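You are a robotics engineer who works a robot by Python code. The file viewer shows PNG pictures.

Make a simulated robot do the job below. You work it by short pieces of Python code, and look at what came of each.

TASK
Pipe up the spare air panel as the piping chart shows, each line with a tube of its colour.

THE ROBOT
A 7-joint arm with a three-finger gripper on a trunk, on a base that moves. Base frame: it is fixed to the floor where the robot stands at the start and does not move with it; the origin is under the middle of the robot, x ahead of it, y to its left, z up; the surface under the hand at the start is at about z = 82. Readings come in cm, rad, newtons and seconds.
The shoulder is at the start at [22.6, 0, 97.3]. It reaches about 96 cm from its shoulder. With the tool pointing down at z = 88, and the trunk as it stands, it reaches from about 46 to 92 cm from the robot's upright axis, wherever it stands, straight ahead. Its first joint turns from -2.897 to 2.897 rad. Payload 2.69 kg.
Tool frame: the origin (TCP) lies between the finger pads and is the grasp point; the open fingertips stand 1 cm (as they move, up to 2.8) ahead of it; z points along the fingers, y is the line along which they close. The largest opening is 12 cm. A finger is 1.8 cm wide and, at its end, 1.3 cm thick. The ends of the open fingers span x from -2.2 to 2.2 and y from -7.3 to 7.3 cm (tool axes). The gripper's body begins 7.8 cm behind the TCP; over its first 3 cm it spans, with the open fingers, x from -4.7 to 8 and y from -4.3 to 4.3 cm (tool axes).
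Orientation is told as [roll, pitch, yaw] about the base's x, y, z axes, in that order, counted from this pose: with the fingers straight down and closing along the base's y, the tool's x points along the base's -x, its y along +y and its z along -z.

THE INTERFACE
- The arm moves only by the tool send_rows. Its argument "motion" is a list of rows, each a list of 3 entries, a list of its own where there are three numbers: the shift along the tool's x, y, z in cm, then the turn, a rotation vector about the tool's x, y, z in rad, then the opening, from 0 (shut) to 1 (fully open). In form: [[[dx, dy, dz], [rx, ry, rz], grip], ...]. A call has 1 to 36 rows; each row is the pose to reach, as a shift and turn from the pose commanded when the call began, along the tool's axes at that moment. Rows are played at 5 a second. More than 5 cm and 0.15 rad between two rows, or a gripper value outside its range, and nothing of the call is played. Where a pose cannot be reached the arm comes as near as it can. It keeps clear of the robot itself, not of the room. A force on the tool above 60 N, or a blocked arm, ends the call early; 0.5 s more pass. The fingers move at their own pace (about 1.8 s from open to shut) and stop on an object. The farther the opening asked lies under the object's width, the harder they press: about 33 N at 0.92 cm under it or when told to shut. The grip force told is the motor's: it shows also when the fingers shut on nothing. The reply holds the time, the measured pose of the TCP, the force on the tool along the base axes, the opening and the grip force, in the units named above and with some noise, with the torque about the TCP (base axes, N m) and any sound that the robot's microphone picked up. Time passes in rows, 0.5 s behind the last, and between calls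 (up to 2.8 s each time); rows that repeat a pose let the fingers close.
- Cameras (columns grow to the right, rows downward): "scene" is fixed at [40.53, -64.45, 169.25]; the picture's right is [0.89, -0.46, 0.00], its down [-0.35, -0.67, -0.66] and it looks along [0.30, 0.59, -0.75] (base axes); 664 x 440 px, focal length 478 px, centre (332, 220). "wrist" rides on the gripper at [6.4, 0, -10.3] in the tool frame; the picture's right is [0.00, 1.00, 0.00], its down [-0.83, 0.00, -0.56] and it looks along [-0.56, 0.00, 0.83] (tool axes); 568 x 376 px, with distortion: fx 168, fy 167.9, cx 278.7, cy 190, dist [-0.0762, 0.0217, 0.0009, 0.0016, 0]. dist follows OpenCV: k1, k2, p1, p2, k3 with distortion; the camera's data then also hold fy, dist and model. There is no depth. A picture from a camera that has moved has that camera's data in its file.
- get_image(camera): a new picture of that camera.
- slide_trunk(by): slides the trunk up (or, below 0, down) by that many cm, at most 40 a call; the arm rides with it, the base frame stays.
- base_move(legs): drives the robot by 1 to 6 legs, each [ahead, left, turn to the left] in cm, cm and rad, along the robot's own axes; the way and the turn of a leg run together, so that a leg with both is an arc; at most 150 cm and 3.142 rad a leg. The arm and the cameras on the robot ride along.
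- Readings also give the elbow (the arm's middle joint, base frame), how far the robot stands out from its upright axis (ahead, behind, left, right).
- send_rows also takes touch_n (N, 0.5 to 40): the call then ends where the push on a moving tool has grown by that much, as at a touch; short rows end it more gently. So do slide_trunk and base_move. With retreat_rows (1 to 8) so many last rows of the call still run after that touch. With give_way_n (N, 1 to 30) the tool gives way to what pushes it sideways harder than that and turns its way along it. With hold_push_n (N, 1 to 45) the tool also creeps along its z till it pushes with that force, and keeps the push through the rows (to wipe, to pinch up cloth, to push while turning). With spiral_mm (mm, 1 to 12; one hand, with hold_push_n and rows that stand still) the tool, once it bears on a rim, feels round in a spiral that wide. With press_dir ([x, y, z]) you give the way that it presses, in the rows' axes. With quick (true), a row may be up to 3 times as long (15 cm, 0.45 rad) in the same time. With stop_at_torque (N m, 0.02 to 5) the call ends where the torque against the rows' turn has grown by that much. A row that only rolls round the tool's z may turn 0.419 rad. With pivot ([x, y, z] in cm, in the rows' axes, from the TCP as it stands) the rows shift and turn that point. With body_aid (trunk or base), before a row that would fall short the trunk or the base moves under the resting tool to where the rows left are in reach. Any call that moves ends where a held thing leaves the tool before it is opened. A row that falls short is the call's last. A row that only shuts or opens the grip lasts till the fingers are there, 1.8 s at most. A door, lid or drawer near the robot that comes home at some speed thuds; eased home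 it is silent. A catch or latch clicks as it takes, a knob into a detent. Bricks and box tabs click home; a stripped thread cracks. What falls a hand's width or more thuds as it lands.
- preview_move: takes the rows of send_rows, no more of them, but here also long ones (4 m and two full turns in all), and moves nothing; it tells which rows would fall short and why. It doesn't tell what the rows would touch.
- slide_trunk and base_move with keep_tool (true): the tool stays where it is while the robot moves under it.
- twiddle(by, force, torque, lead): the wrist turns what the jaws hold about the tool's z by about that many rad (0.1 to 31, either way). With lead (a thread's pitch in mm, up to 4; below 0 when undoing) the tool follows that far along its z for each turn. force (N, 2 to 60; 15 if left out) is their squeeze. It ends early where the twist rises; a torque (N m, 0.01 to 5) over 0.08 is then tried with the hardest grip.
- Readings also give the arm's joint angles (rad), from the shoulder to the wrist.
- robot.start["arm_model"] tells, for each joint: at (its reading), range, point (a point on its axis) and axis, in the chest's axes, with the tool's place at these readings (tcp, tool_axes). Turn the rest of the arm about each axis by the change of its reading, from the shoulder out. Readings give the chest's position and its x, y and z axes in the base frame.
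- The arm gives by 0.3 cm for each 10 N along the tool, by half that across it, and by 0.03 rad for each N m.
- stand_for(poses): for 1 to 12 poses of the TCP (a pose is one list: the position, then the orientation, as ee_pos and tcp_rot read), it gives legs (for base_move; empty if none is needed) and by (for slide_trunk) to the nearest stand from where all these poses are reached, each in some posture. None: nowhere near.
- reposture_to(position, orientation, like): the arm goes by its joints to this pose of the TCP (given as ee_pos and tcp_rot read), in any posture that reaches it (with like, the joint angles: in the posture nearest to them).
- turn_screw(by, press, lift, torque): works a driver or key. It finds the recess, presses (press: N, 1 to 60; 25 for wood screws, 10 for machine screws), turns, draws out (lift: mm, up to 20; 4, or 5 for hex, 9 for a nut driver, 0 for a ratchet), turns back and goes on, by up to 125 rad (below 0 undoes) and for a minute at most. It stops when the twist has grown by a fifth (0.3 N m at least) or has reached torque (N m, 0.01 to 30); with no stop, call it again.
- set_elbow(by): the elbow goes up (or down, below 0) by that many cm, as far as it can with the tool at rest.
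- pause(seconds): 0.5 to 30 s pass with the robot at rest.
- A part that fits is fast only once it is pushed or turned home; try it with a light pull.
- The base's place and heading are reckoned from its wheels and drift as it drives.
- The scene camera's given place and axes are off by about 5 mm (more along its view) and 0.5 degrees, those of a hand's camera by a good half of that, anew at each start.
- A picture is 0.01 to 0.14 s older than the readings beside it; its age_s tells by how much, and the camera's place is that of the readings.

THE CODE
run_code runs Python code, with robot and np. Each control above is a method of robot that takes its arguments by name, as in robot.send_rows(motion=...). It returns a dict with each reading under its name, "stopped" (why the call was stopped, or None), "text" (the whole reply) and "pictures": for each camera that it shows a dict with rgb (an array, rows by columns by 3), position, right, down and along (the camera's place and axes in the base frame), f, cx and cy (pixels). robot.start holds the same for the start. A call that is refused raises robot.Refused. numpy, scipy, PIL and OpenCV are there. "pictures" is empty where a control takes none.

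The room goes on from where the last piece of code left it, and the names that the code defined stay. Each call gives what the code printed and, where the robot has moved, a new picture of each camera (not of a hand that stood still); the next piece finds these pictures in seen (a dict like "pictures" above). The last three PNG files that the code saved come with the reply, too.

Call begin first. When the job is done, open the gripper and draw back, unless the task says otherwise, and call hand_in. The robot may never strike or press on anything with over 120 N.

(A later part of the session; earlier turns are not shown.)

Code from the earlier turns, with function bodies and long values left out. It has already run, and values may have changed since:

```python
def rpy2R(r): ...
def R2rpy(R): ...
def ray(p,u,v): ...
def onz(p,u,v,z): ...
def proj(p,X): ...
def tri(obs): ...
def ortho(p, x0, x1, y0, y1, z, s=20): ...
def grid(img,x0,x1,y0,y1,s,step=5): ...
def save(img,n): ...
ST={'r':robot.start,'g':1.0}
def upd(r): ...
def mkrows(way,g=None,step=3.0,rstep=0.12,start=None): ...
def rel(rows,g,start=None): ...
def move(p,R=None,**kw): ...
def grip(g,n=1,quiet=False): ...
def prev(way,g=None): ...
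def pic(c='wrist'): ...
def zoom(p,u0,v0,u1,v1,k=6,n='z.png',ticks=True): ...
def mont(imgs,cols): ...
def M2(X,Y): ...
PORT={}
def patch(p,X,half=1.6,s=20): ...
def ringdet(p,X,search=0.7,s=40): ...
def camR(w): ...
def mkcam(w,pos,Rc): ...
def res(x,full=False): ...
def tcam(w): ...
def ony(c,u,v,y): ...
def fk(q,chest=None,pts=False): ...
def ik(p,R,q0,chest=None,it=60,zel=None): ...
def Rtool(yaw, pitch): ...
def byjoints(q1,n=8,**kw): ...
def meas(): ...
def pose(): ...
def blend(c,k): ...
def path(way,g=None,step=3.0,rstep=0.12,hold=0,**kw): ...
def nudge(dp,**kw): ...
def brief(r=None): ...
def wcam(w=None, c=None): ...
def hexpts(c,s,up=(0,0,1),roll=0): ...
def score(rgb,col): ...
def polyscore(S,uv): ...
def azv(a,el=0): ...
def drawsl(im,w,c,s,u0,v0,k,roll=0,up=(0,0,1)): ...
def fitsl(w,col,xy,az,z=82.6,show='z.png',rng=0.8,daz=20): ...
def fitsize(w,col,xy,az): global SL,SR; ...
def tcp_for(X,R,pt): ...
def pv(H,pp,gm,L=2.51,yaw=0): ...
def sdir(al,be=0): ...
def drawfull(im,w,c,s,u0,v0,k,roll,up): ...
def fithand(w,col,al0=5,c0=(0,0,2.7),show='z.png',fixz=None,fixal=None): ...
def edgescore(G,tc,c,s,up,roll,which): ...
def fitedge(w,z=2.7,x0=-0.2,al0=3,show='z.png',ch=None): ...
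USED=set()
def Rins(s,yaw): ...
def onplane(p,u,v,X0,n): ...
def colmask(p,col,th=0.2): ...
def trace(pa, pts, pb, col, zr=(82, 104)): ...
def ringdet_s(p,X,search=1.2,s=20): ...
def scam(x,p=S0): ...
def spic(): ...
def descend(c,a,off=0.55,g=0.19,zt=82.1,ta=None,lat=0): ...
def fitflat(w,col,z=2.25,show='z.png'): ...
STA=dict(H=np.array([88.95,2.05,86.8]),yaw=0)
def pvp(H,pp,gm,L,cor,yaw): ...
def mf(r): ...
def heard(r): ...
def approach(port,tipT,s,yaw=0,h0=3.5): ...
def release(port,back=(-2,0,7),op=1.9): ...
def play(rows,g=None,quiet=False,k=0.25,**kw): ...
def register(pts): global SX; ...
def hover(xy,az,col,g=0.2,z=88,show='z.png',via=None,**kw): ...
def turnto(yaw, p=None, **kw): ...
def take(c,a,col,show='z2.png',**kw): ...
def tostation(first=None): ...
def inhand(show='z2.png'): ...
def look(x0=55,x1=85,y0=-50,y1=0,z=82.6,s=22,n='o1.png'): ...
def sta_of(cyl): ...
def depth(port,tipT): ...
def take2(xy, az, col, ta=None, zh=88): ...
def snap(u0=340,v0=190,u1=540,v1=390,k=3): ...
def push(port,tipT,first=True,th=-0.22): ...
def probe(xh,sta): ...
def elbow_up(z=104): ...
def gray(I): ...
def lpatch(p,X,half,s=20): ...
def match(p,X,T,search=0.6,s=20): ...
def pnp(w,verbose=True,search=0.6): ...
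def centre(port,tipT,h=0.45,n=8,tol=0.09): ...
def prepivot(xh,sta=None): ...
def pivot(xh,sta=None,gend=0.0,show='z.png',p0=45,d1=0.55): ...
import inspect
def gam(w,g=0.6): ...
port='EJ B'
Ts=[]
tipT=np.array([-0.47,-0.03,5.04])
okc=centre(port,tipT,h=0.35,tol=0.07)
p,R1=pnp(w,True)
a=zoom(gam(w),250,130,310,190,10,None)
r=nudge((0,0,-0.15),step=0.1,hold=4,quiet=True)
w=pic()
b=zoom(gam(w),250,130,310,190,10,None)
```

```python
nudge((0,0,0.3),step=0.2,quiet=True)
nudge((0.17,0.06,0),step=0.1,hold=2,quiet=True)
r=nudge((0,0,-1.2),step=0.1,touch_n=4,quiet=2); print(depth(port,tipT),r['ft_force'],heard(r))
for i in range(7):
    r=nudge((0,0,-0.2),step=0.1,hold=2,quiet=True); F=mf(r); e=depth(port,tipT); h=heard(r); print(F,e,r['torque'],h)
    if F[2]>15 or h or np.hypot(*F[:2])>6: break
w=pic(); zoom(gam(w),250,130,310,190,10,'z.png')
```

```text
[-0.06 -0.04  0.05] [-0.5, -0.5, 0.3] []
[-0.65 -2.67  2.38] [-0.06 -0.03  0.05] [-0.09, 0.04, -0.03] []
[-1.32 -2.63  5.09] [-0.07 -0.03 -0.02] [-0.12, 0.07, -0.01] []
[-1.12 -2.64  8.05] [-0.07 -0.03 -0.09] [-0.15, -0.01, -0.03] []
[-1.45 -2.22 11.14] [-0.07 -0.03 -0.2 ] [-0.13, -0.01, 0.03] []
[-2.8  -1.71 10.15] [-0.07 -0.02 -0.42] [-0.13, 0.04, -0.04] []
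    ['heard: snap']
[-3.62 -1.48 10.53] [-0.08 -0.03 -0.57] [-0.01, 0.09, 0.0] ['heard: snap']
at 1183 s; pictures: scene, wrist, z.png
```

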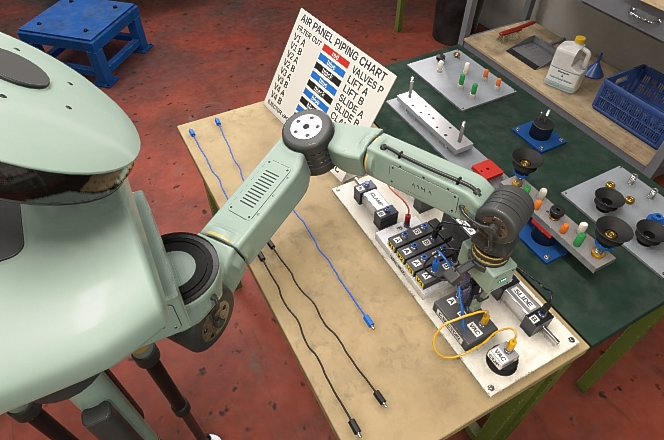

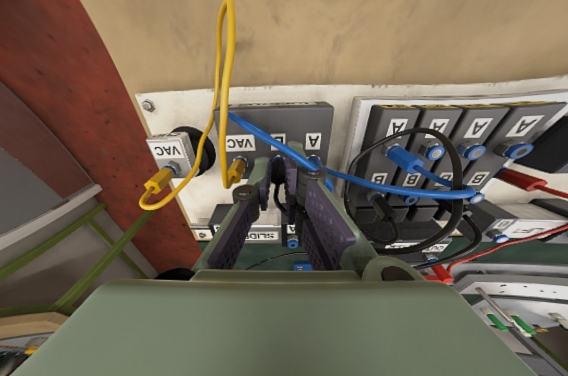

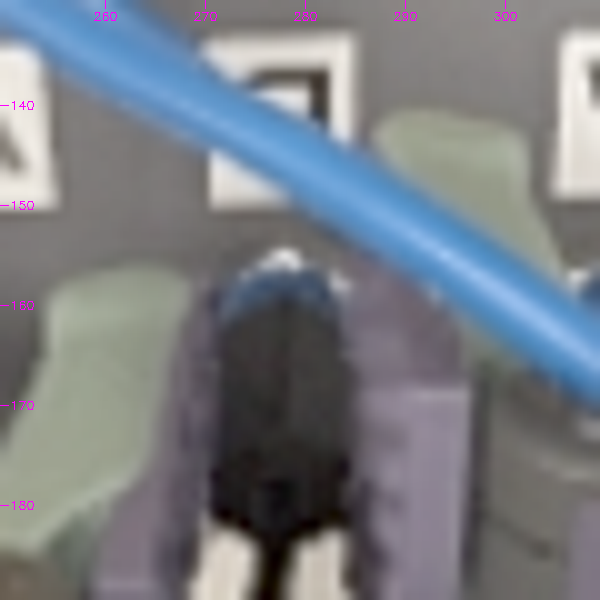

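```python
def seat(port,tipT):
    for i in range(4):
        r=nudge((0,0,-0.15),step=0.1,hold=2,quiet=True); F=mf(r); e=depth(port,tipT); print('  push',F,e,heard(r))
        if F[2]>14: break
    nudge((0,0,F[2]*0.04),step=0.15,quiet=True)
    for i in range(6):
        r=nudge((0,0,0.15),step=0.08,hold=2,quiet=True); F=mf(r); e2=depth(port,tipT)
        if F[2]<-5 or e2[2]-e[2]>0.35: break
    print('  pull',F,e2); ok=F[2]<-5 and e2[2]-e[2]<0.2
    nudge((0,0,F[2]*0.035),step=0.15,quiet=True); return ok
ok=seat(port,tipT); print(ok)
if ok:
    USED.add(port); grip(1.8/12,2,quiet=True)
    r=nudge((0,0,3),step=0.6,touch_n=4,quiet=True); print(r['stopped'])
    if not r['stopped']: r=nudge((2,0,8),step=1.2,touch_n=4,quiet=True); print(r['stopped'])
s_=spic(); zoom(s_,380,190,580,390,5,'z3.png')
```

```text
push [-2.32 -1.72 13.83] [-0.08 -0.03 -0.59] []
  push [-2.71 -2.03 16.  ] [-0.08 -0.03 -0.59] []
  pull [-1.3  -3.21 -7.85] [-0.08  0.   -0.57]
True
None
None
at 1197 s; pictures: scene, wrist, z3.png
```

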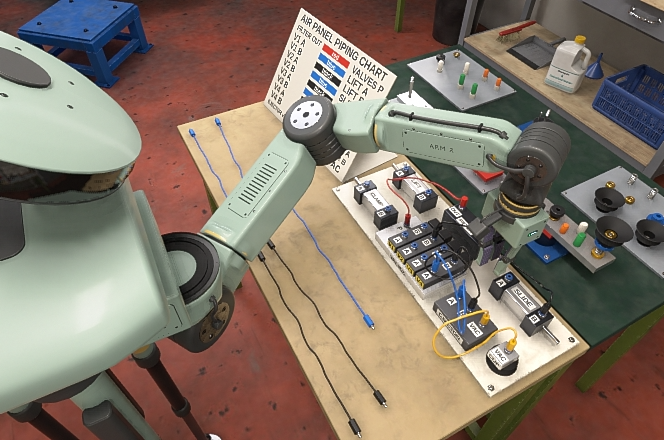

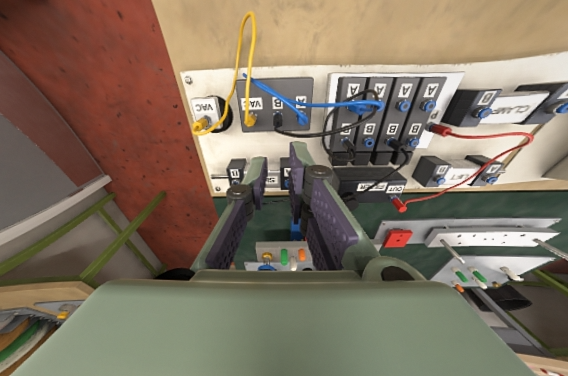

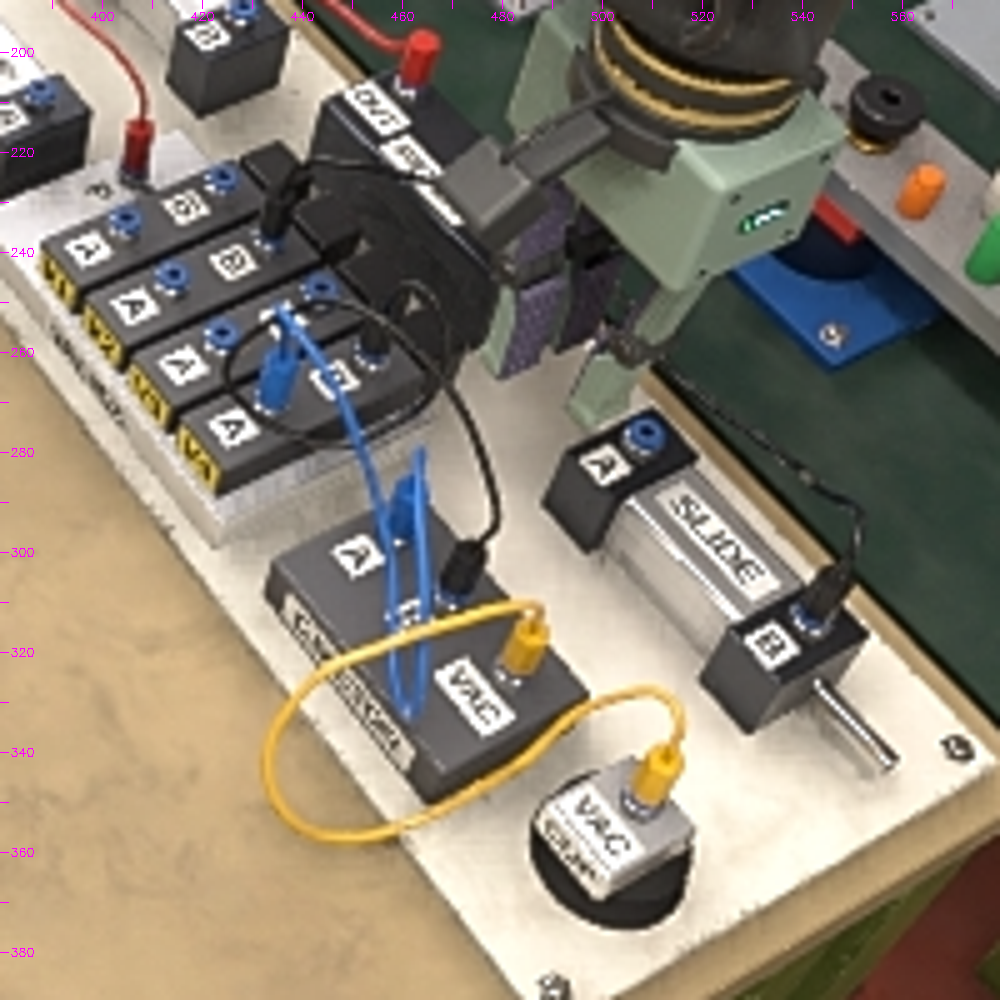

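```python
r=path([((85,-25,106),Rtool(0,0)),((70,-8,102),Rtool(-45,0)),((63,2,98),Rtool(-84,0))],step=3,touch_n=6,quiet=True); print(brief())
print(prev([((59.7,3.3,93),Rtool(-84,0)),((59.7,3.3,84.9),Rtool(-84,0))]))
print(prev([((56.4,1.3,93),Rtool(-84,0)),((56.4,1.3,84.9),Rtool(-84,0))]))
look(50,76,-10,25)
```

```text
t 1215.1 pos [63.06, 1.97, 98.41] rot [-0.007, -0.009, -1.455] F [1.0, 0.6, 0.1] T [0.01, 0.01, 0.0] open 1.79 gf 0.0 q [-1.89, 1.79, 1.09, 2.26, -2.07, -1.78, 0.98]
None
every row is in reach
{'stopped': None, 'text': 'every row is in reach', 'every row is in reach': '', 'pictures': {}}
every row is in reach
{'stopped': None, 'text': 'every row is in reach', 'every row is in reach': '', 'pictures': {}}
at 1215 s; pictures: scene, wrist, o1.png
```

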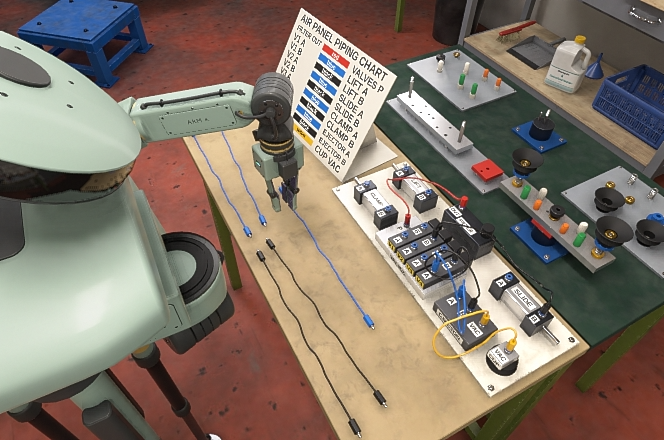

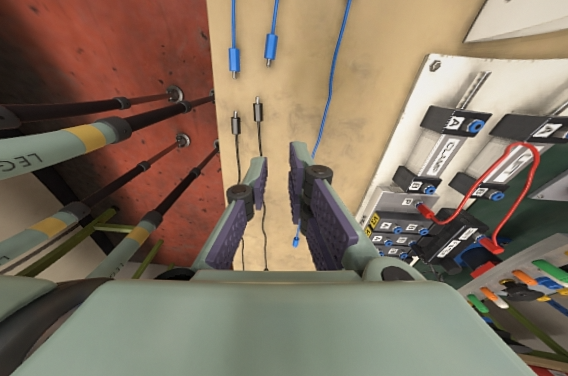

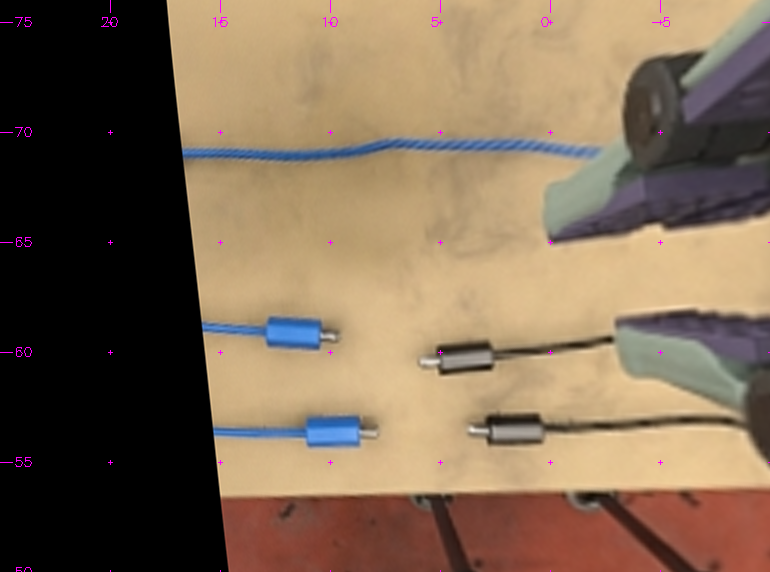

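```python
xh=take2((59.75,3.8),95,'black'); print(xh); print(brief())
```

```text
sleeve [59.73  3.9  82.6 ] az 94.5 fill 0.75
touch z [59.93, 3.42, 84.91] True [-0.1, -0.3, 0.7]
opening 1.4 21.6
in hand x 0.6 score 507
in hand x 0.55 score 490
0.5500000000000007
t 1223.7 pos [59.83, 3.46, 87.03] rot [-0.003, -0.001, -1.491] F [0.3, 0.0, -0.8] T [-0.01, 0.01, 0.0] open 1.4 gf 21.4 q [-2.04, 1.69, 1.36, 2.44, -1.81, -1.62, 1.07]
None
at 1224 s; pictures: scene, wrist, z.png, z2.png
```

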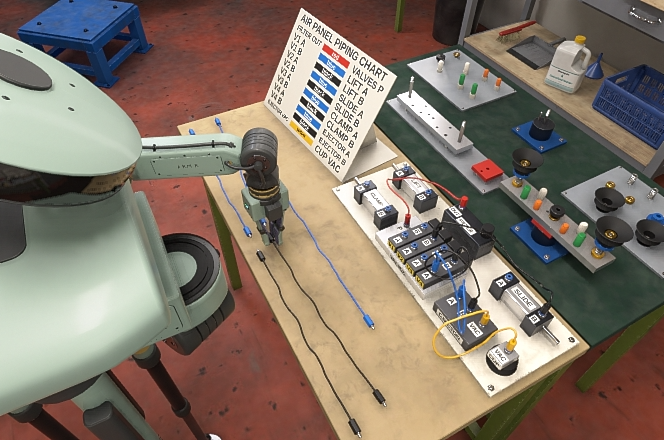

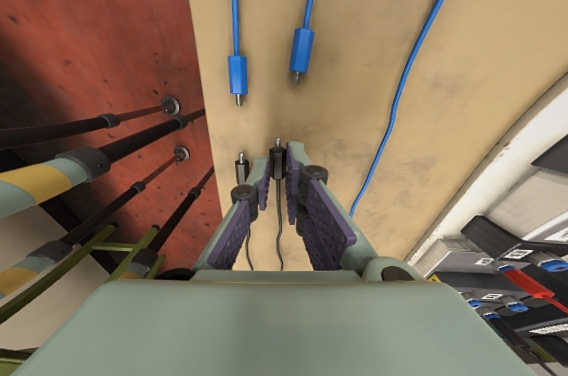

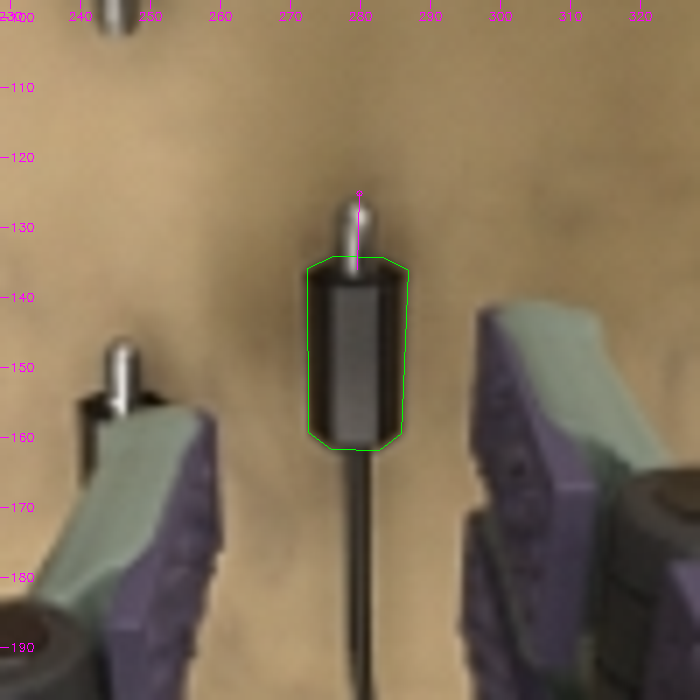

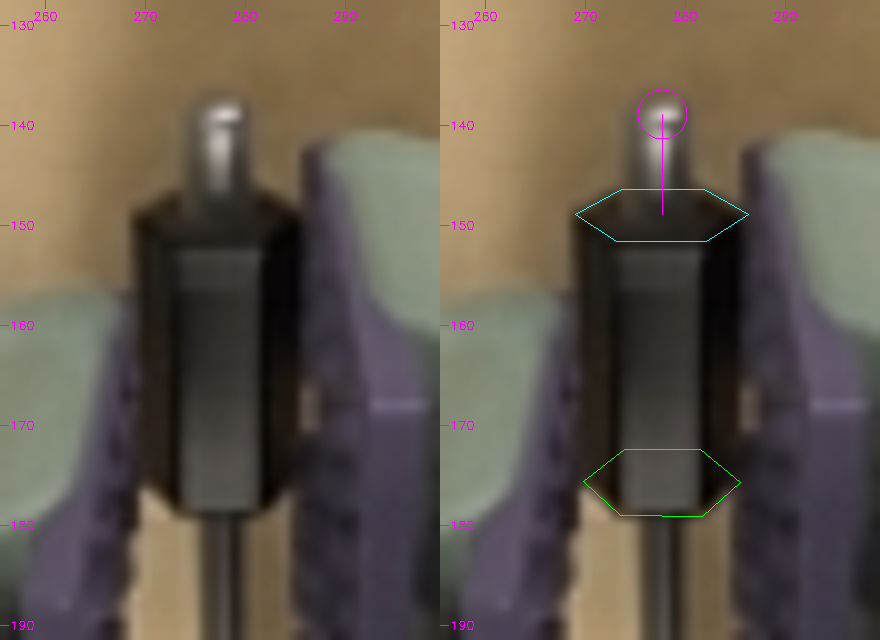

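```python
print(tostation([((61,0,95),Rtool(-84,0)),((70,-4,101),Rtool(-70,0))]))
print(prepivot(xh))
s_=spic(); zoom(s_,300,130,550,370,4,'z3.png')
w=pic(); zoom(w,180,60,380,260,4,'z.png')
```

```text
True
[40.72, 17.33, 105.15]
True
at 1244 s; pictures: scene, wrist, z3.png, z.png
```

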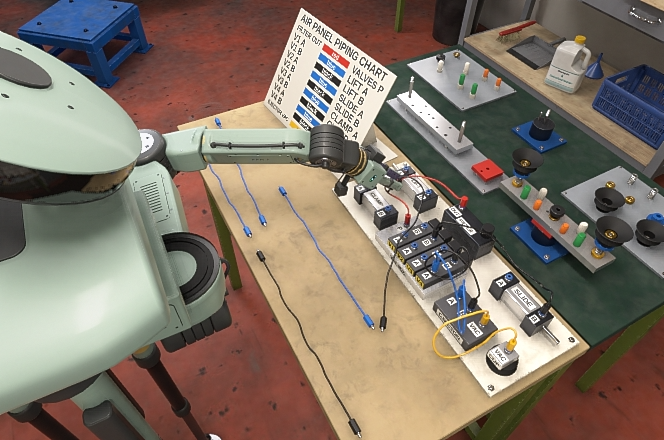

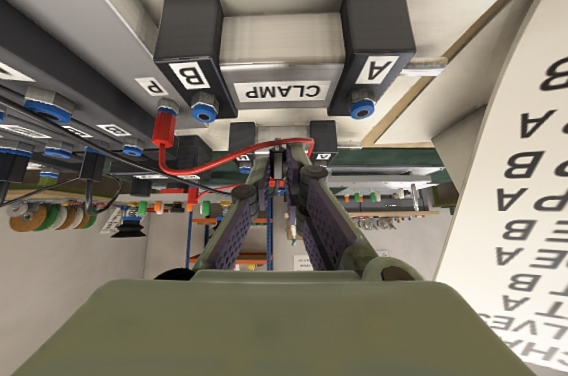

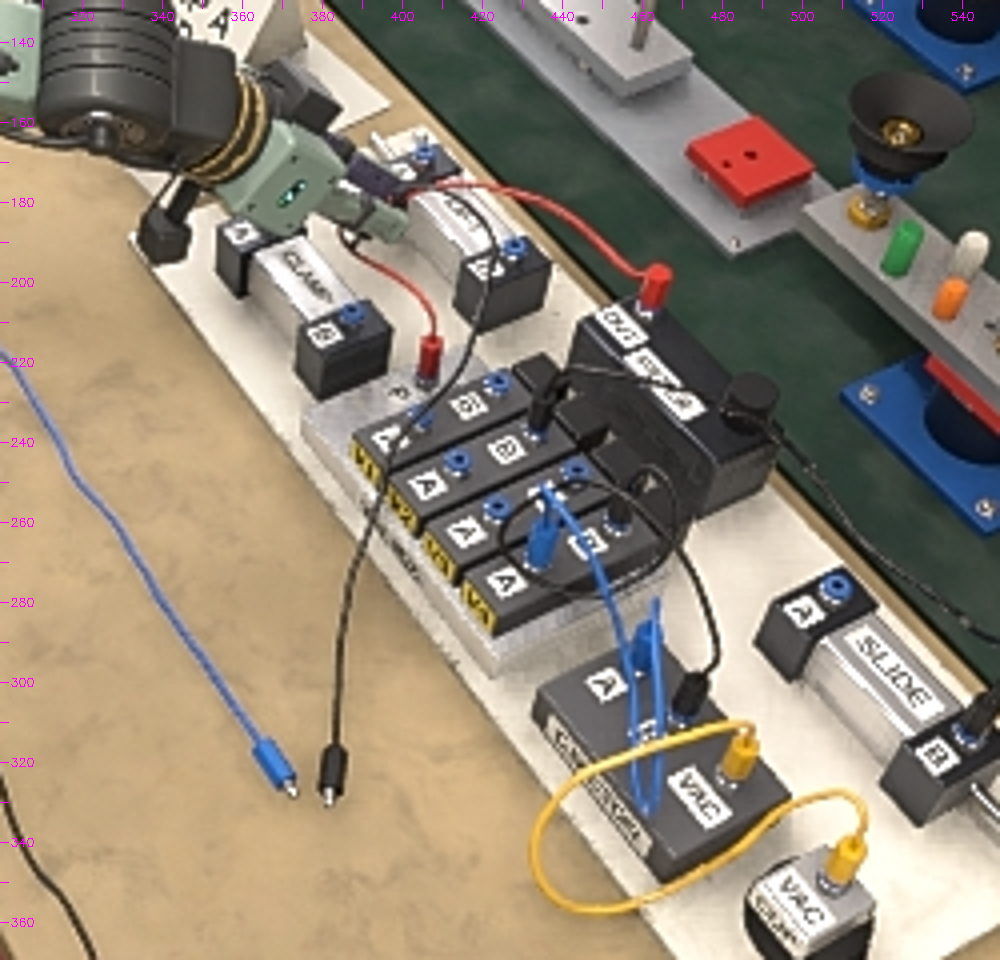

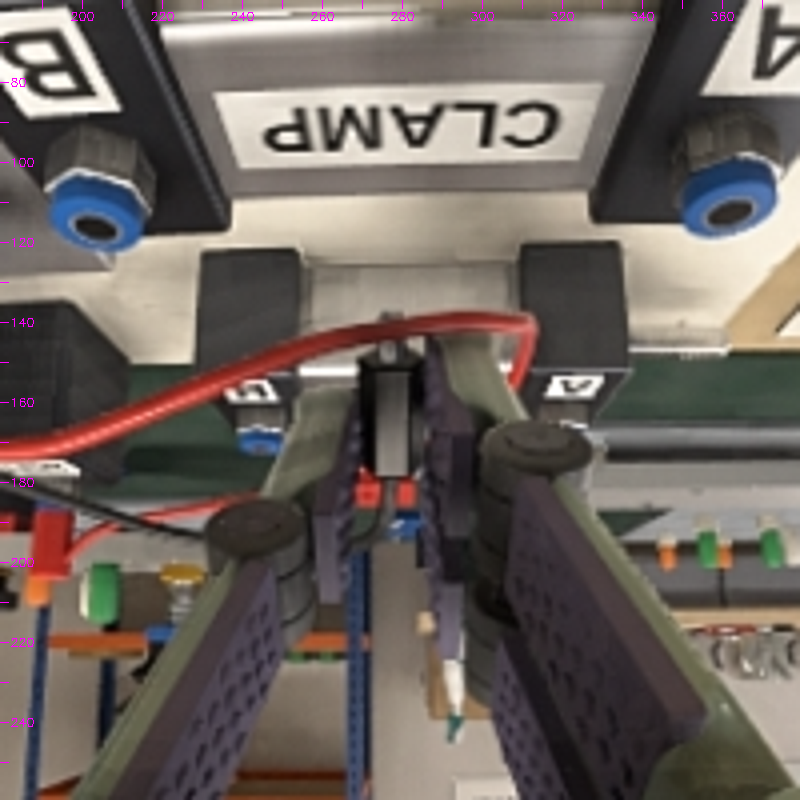

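```python
src=inspect.getsource(pivot).replace("p0=45,d1=0.55):","p0=45,d1=0.55,low=False):").replace("    r=path([P_(0.8,-2.0,p0,45)],step=1.5,touch_n=6,quiet=True,k=0.5)\n    if r['stopped']: return False\n","    if not low:\n        r=path([P_(0.8,-2.0,p0,45)],step=1.5,touch_n=6,quiet=True,k=0.5)\n        if r['stopped']: return False\n").replace("if ST['r']['elbow'][0]>46: elbow_up(108)","if ST['r']['elbow'][0]>46 and not low: elbow_up(108)")
exec(src)
def sweep(xh,sta=None,back=2.5):
    sta=sta or STA; yaw=sta['yaw']; f=azv(yaw); Z=np.array([0,0,1.]); H=sta['H']
    cx=(0.9+(xh-1.2))/2-0.12; cor=np.array([cx,0,2.25]); L=xh+2.0-cx
    W=lambda dx,dz: pvp(H+dx*f+dz*Z,45,45,L,cor,yaw)
    for way in ([W(0.7,4.2),W(-2.5,4.2),W(-2.5,0.9)],[W(back,0.7)],[W(back,-0.3),W(1.2,-0.3)]):
        r=path(way,step=0.8,touch_n=4,quiet=True)
        if r['stopped']: print('stopped',r['ee_pos'],r['ft_force']); return False
    return True
print(sweep(xh))
s_=spic(); zoom(s_,350,140,490,260,6,'z3.png')
w=pic(); zoom(w,180,60,380,260,4,'z.png')
```

```text
True
at 1252 s; pictures: scene, wrist, z3.png, z.png
```

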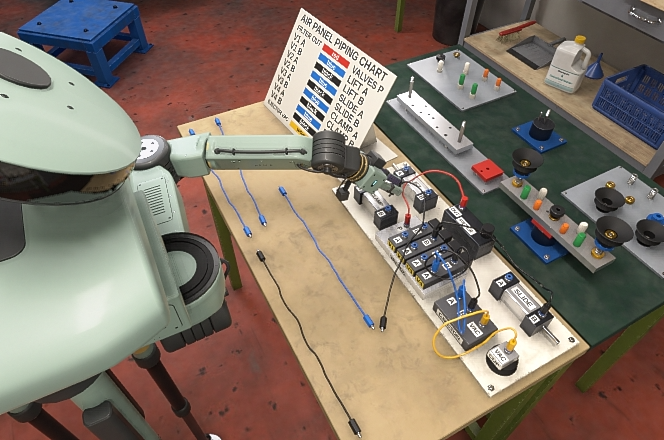

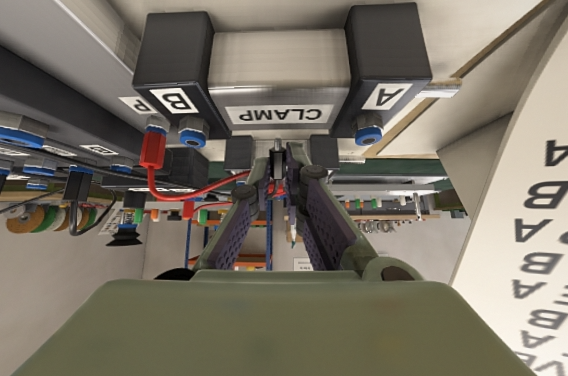

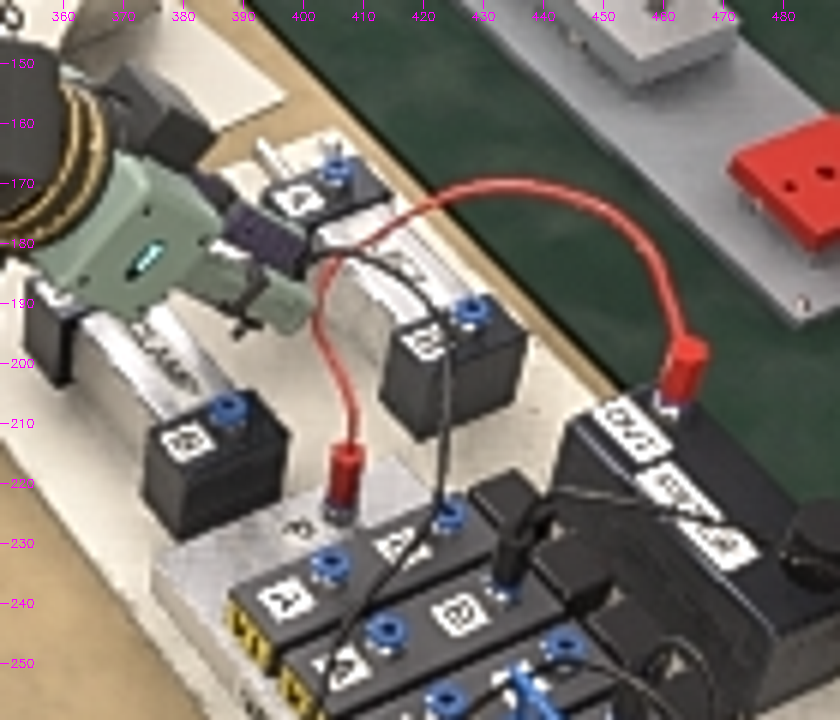

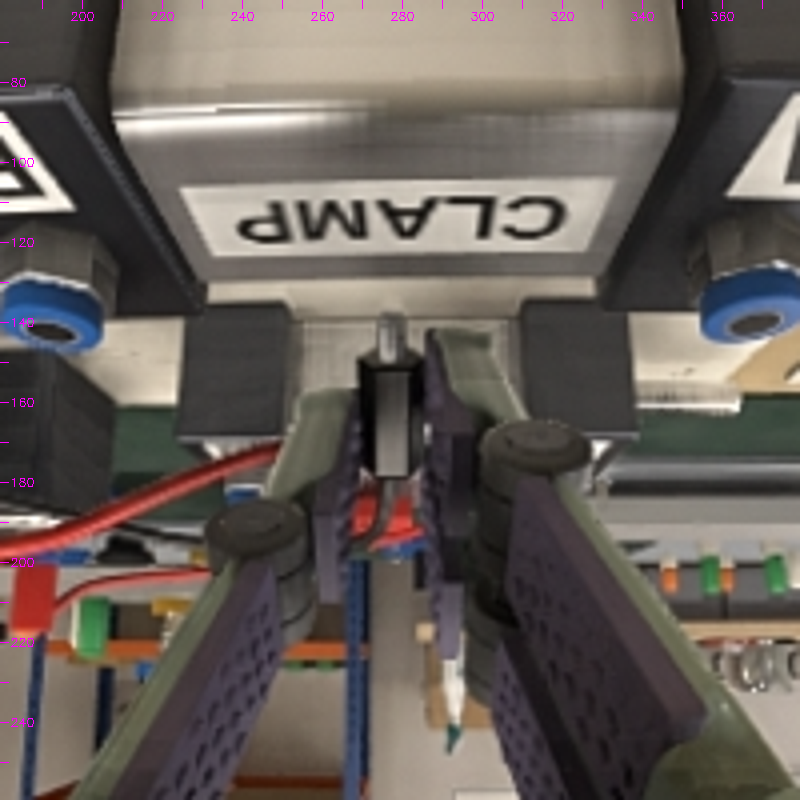

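```python
ok=pivot(xh,low=True); print(ok)
if ok:
    grip(0,2); move((88,1,99),Rtool(0,0),step=1.5,touch_n=5,quiet=True); tipT,s=inhand(); print(tipT,s,ST['r']['opening'])
```

```text
pv [89.63, 1.95, 90.18] [ 4.41 -0.73  0.71] 1.28 17.8 elbow z 109.33
  pv [90.64, 2.11, 90.25] [8.29 1.34 0.01] 1.23 16.9 elbow z 111.38
  pv [89.76, 1.81, 90.97] [6.1  0.56 0.73] 1.23 16.8 elbow z 112.2
  pv [88.87, 1.87, 91.06] [5.37 0.84 1.61] 1.07 12.2 elbow z 111.68
True
t 1267.5 pos [89.52, 1.96, 92.66] rot [-0.001, -0.001, -0.001] F [-0.2, 0.3, -0.3] T [0.01, 0.03, 0.02] open 1.07 gf 32.4 q [-1.19, 1.83, 1.5, 1.55, -1.83, -1.64, -0.38]
   > mean force: [0.04, 0.29, -0.05]
hand c [0.06 0.01 2.45] al -1.8 tip [-0.01  0.01  4.65] score 495.7
in groove, z 2.57
[0.         0.00575015 4.76867605] [0. 0. 1.] 1.07
at 1271 s; pictures: scene, wrist, z.png, z2.png
```

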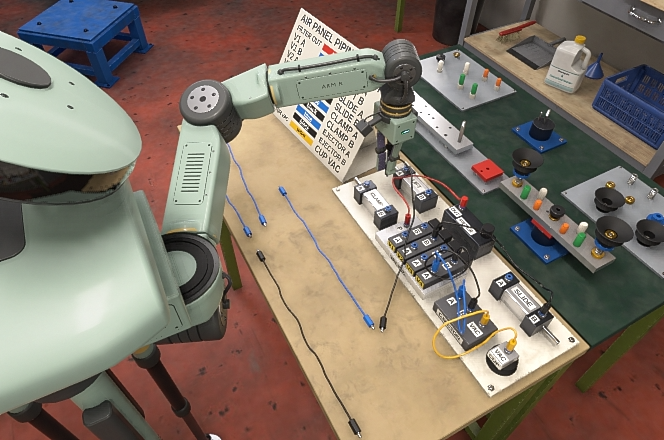

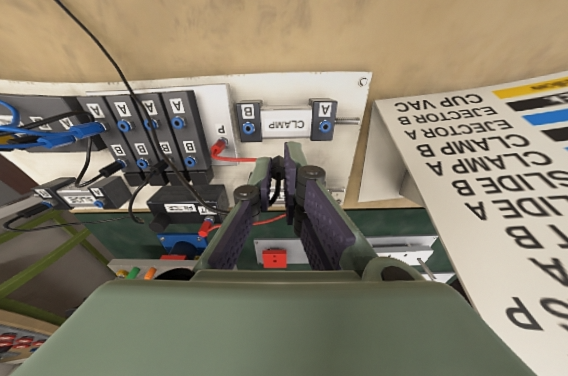

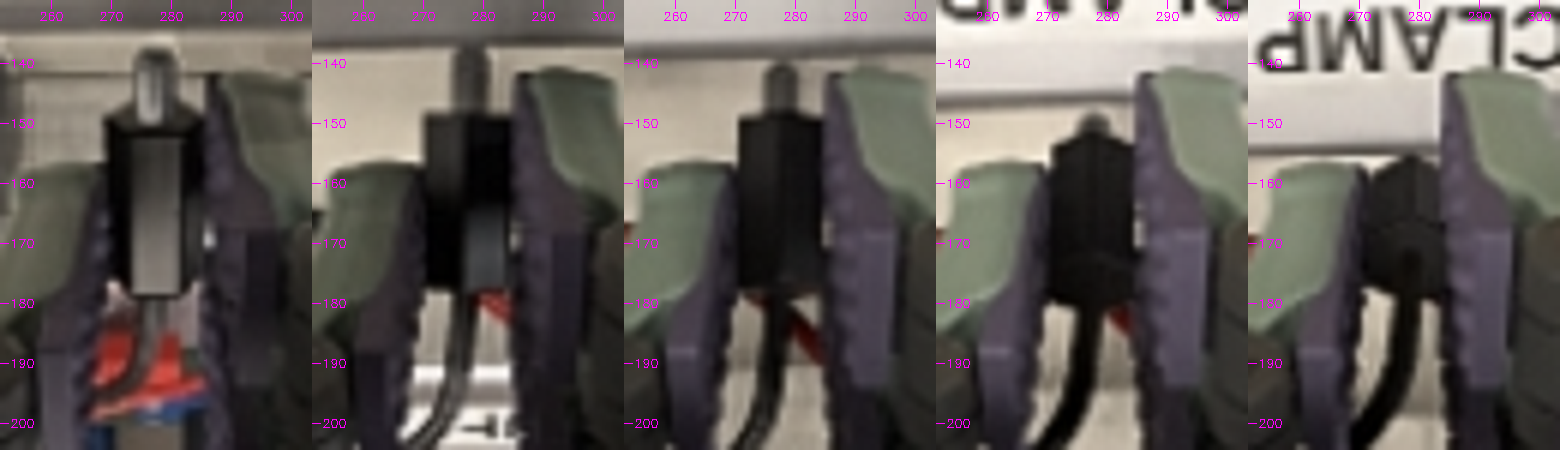

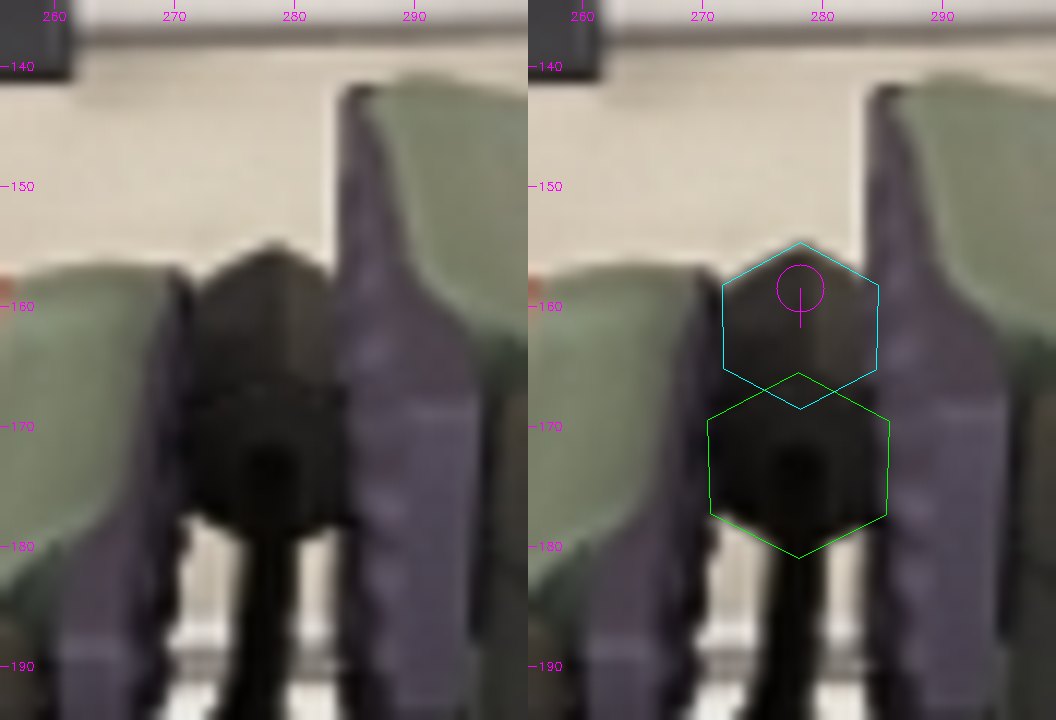

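```python
port='LIFT B'; yaw=-80
R=Rins(s,yaw)
r=path([((91,-2,101),Rtool(-40,0)),(tcp_for(PORT[port]+[0,0,6],R,tipT),R)],step=1.5,rstep=0.1,touch_n=6,quiet=True); print(r['stopped'],r['joint angles'])
s_=spic(); zoom(s_,330,130,580,370,4,'z3.png')
w=pic(); zoom(w,180,60,380,260,4,'z.png')
```

```text
None [-0.838, 1.836, 1.417, 1.096, -1.756, -1.833, 1.084]
at 1276 s; pictures: scene, wrist, z3.png, z.png
```

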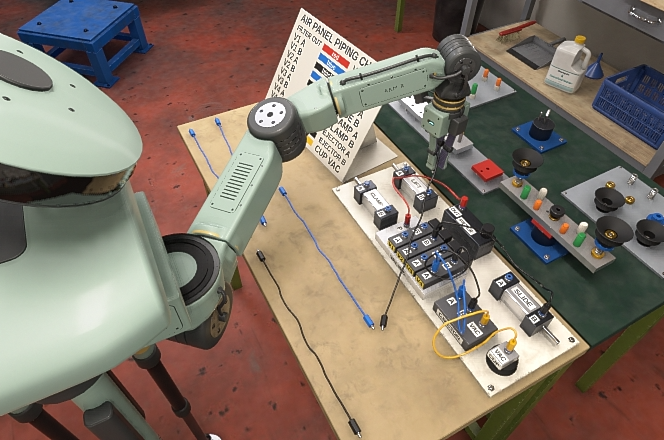

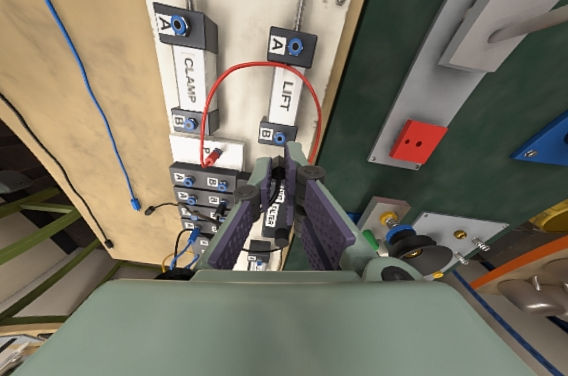

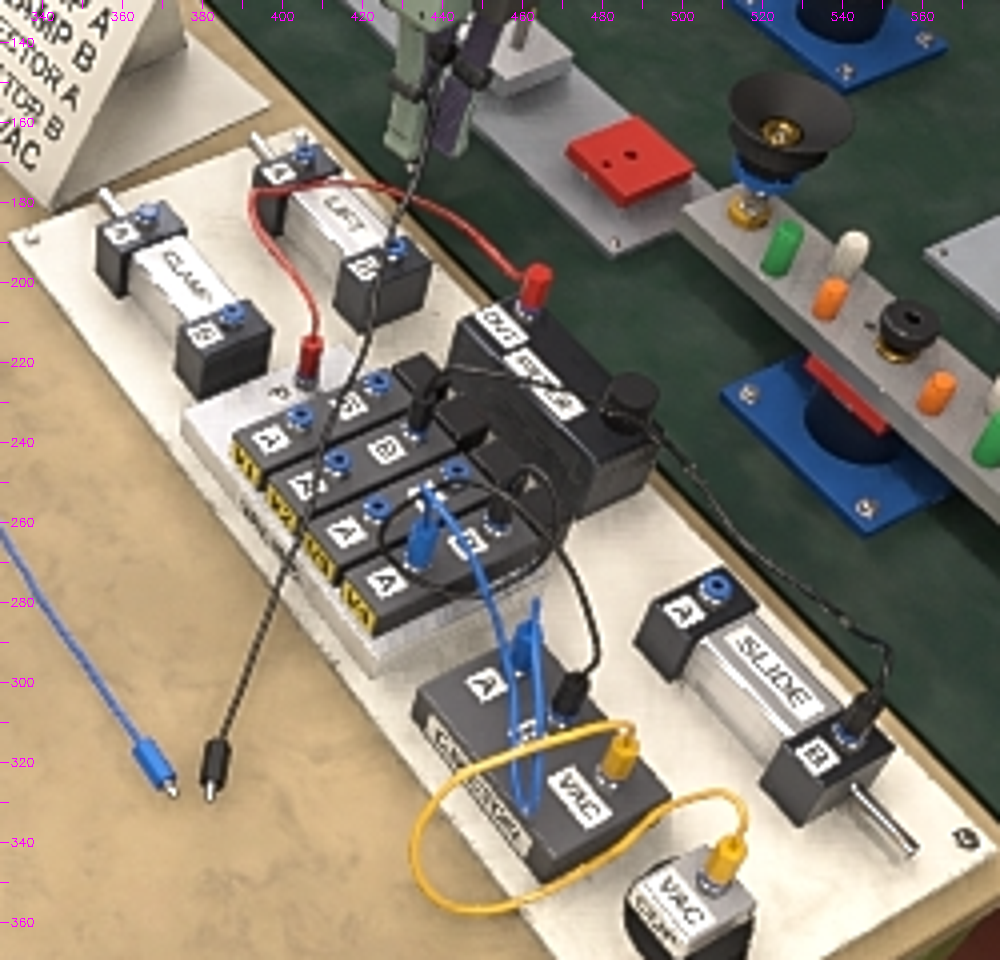

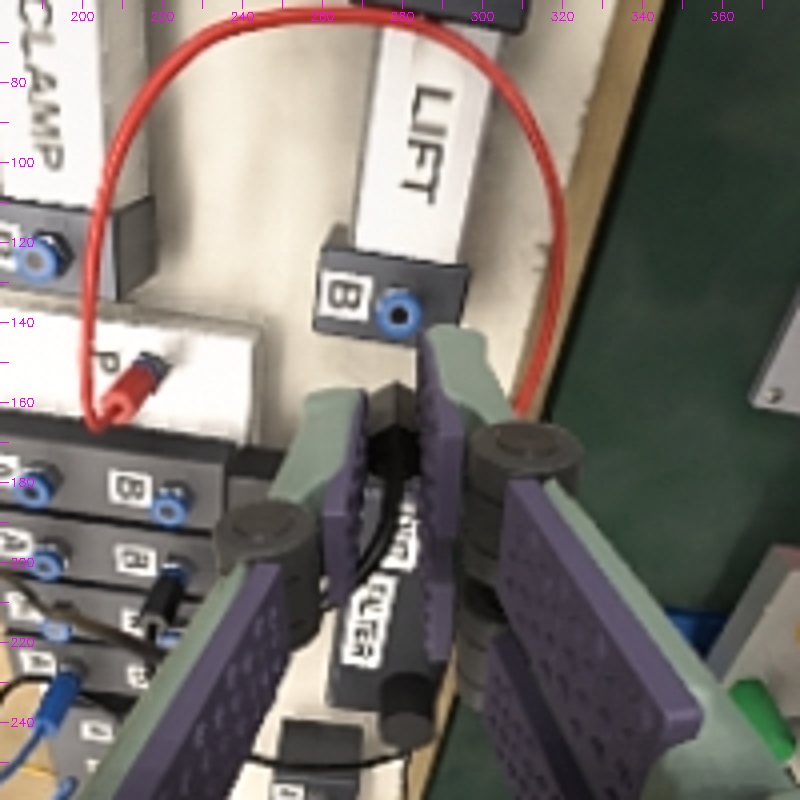

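```python
yaw=-70
print(approach(port,tipT,s,yaw))
okc=centre(port,tipT); print(okc)
w=pic(); zoom(w,220,100,340,220,6,'z.png')
if okc:
    ok=push(port,tipT); print(ok)
    if ok: print(release(port,back=(-1,0,8)))
s_=spic(); zoom(s_,330,130,580,370,4,'z3.png')
```

```text
True
pnp rings 5 labels 12 dp [-0.12 -0.06 -0.01] dr [0.0105 0.0037 0.0028] res 0.48
  tip-port [-0.08 -0.05  0.87]
  tip-port [-0.04  0.03  0.56]
True
  first resistance [-0.04  0.01 -0.39] [0.8, 0.5, -0.1] []
  push [0.25 0.23 4.12] [-0.04  0.01 -0.4 ]
  push [ 0.87 -0.06  6.65] [-0.04  0.01 -0.49]
  push [0.19 0.39 8.82] [-0.04  0.01 -0.54]
  push [ 0.65  0.05 10.66] [-0.04  0.01 -0.61]
    ['heard: snap']
  push [ 0.64 -0.42  9.09] [-0.03 -0.   -0.95]
  push [ 0.88 -0.54 10.49] [-0.03 -0.   -1.04]
  push [ 4.60e-01 -1.00e-02  1.46e+01] [-0.03 -0.   -1.04]
  pull [-0.9  -0.27 -5.04] [-0.03 -0.01 -1.04]
  snap ['heard: snap'] holds True
True
True
at 1300 s; pictures: scene, wrist, z.png, z3.png
```

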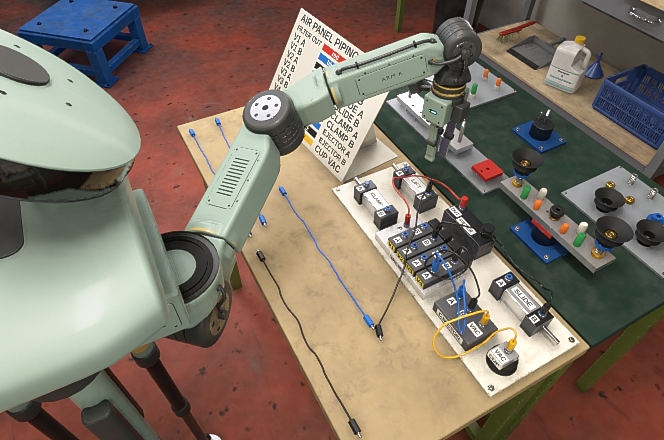

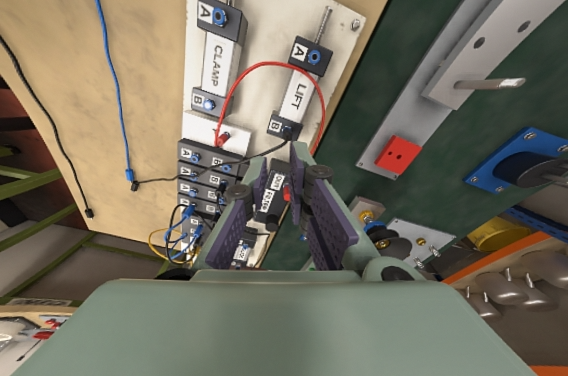

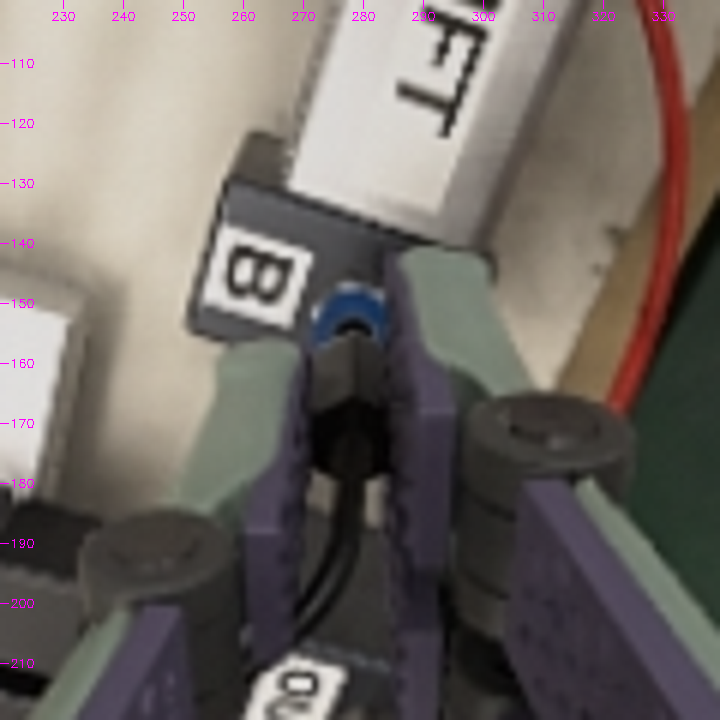

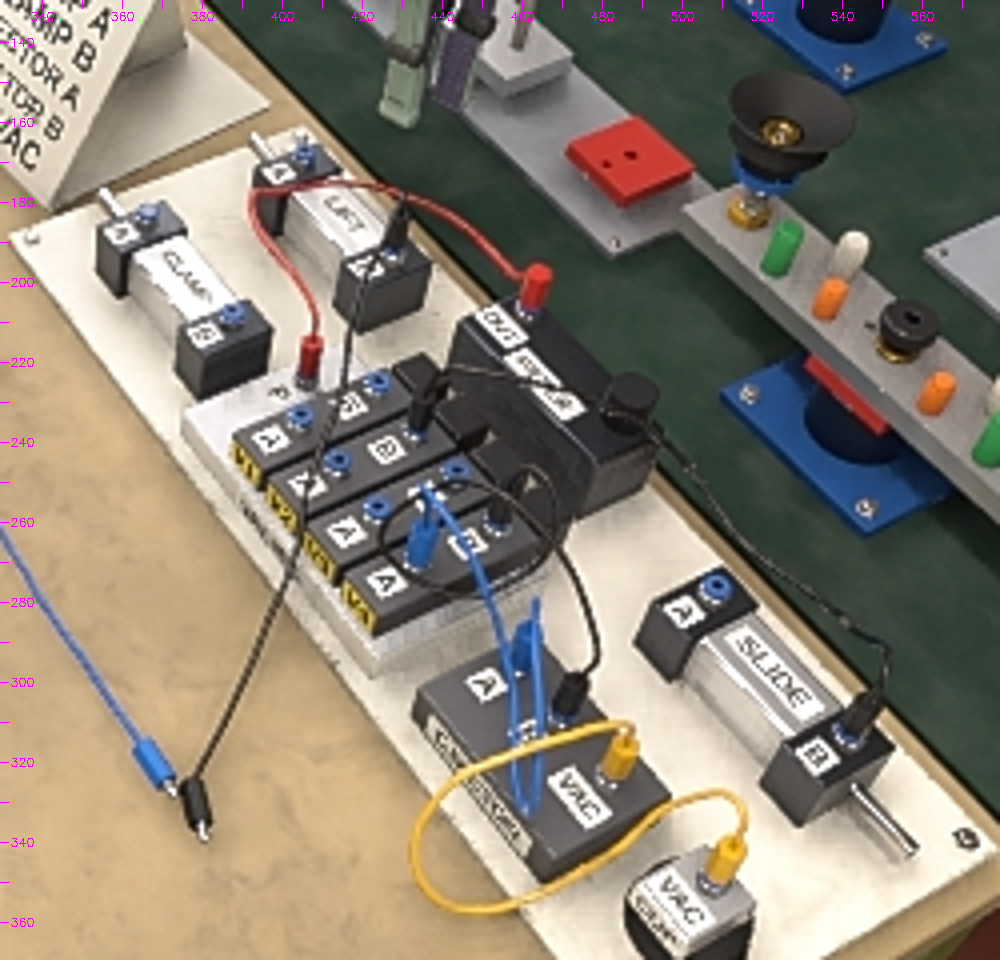

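```python
r=path([((88,-10,104),Rtool(-30,0)),((78,-24,101),Rtool(10,0)),((75,-26,95),Rtool(30,0))],step=2.5,touch_n=6,quiet=True)
look(62,80,-36,-16,s=36)
```

```text
at 1315 s; pictures: scene, wrist, o1.png
```

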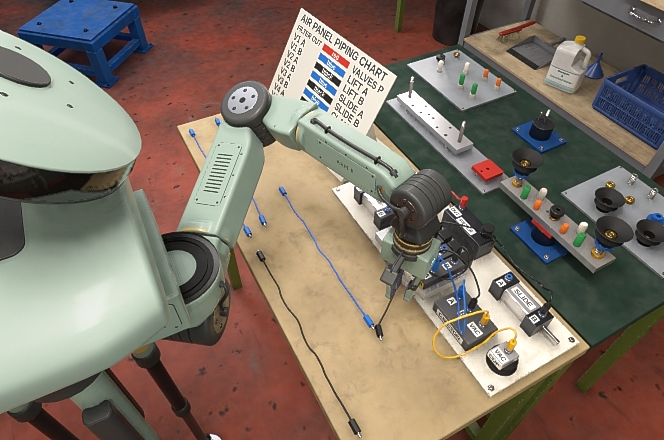

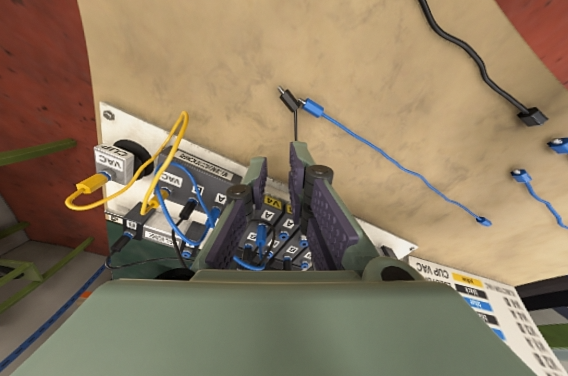

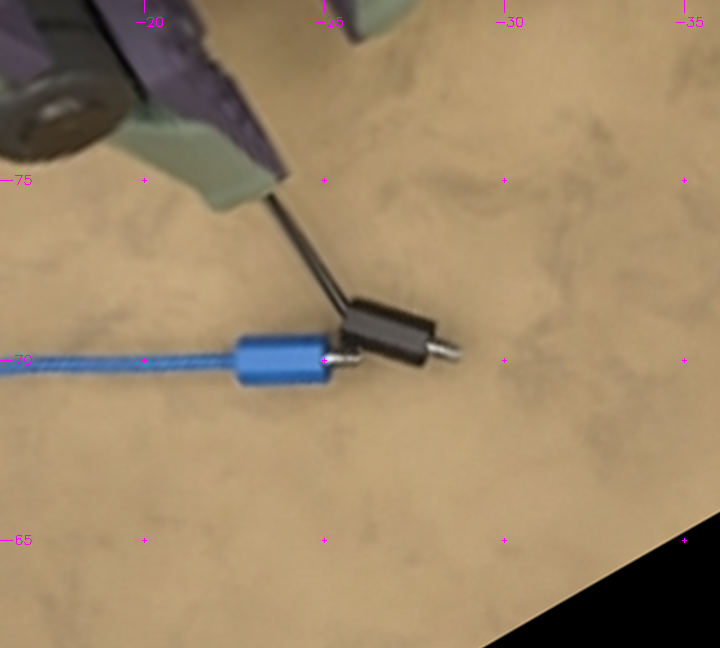

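```python
turnto(88,(70,-22.5,92),g=0.2)
print(ST['r']['joint angles'])
move((70,-22.9,88),Rtool(88,0),quiet=True)
c,a=fitsl(wcam(),'blue',(70,-23.8),-90,show='z.png')
r=descend(c,-92,off=0.9,g=2.1/12,ta=-92)
if abs(r['ee_pos'][2]-84.87)<0.3:
    nudge((0,0,0.08),quiet=True); r=grip(0.9/12,2,quiet=True); print(r['opening'],r['grasp_force'])
    if 1.1<r['opening']<1.55:
        p,R=pose()
        path([(p+[-0.5,1.2,0.3],R),(p+[-1.5,2,1.2],R),(p+[-5.5,2.5,1.2],Rtool(80,0)),(p+[-5.5,2.5,0.1],Rtool(80,0))],step=0.8,touch_n=5,quiet=True)
        grip(2.3/12,2,quiet=True); nudge((0,0,6),step=1.5,quiet=True)
look(60,80,-36,-14,s=30)
```

```text
[-1.145, 1.944, 1.325, 2.365, -1.998, -1.487, -2.787]
sleeve [ 69.96 -23.59  82.6 ] az -88.8 fill 0.85
touch z [69.97, -22.62, 84.74] True [-0.3, -0.2, 0.5]
1.41 13.4
OFF THE COMMANDED POSE
t 1325.7 pos [65.23, -20.16, 86.05] rot [-0.001, -0.002, 1.417] F [-0.5, -0.7, 0.3] T [0.0, -0.03, 0.0] open 1.41 gf 13.0 q [-1.27, 1.86, 1.42, 2.56, -1.85, -1.41, -2.71]
   > out of reach, approached as far as the arm can: row 10 (row 10: joint 4 at its end (1 is at the shoulder); short by 0.7 cm and 0.017 rad)
at 1328 s; pictures: scene, wrist, z.png, o1.png
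```

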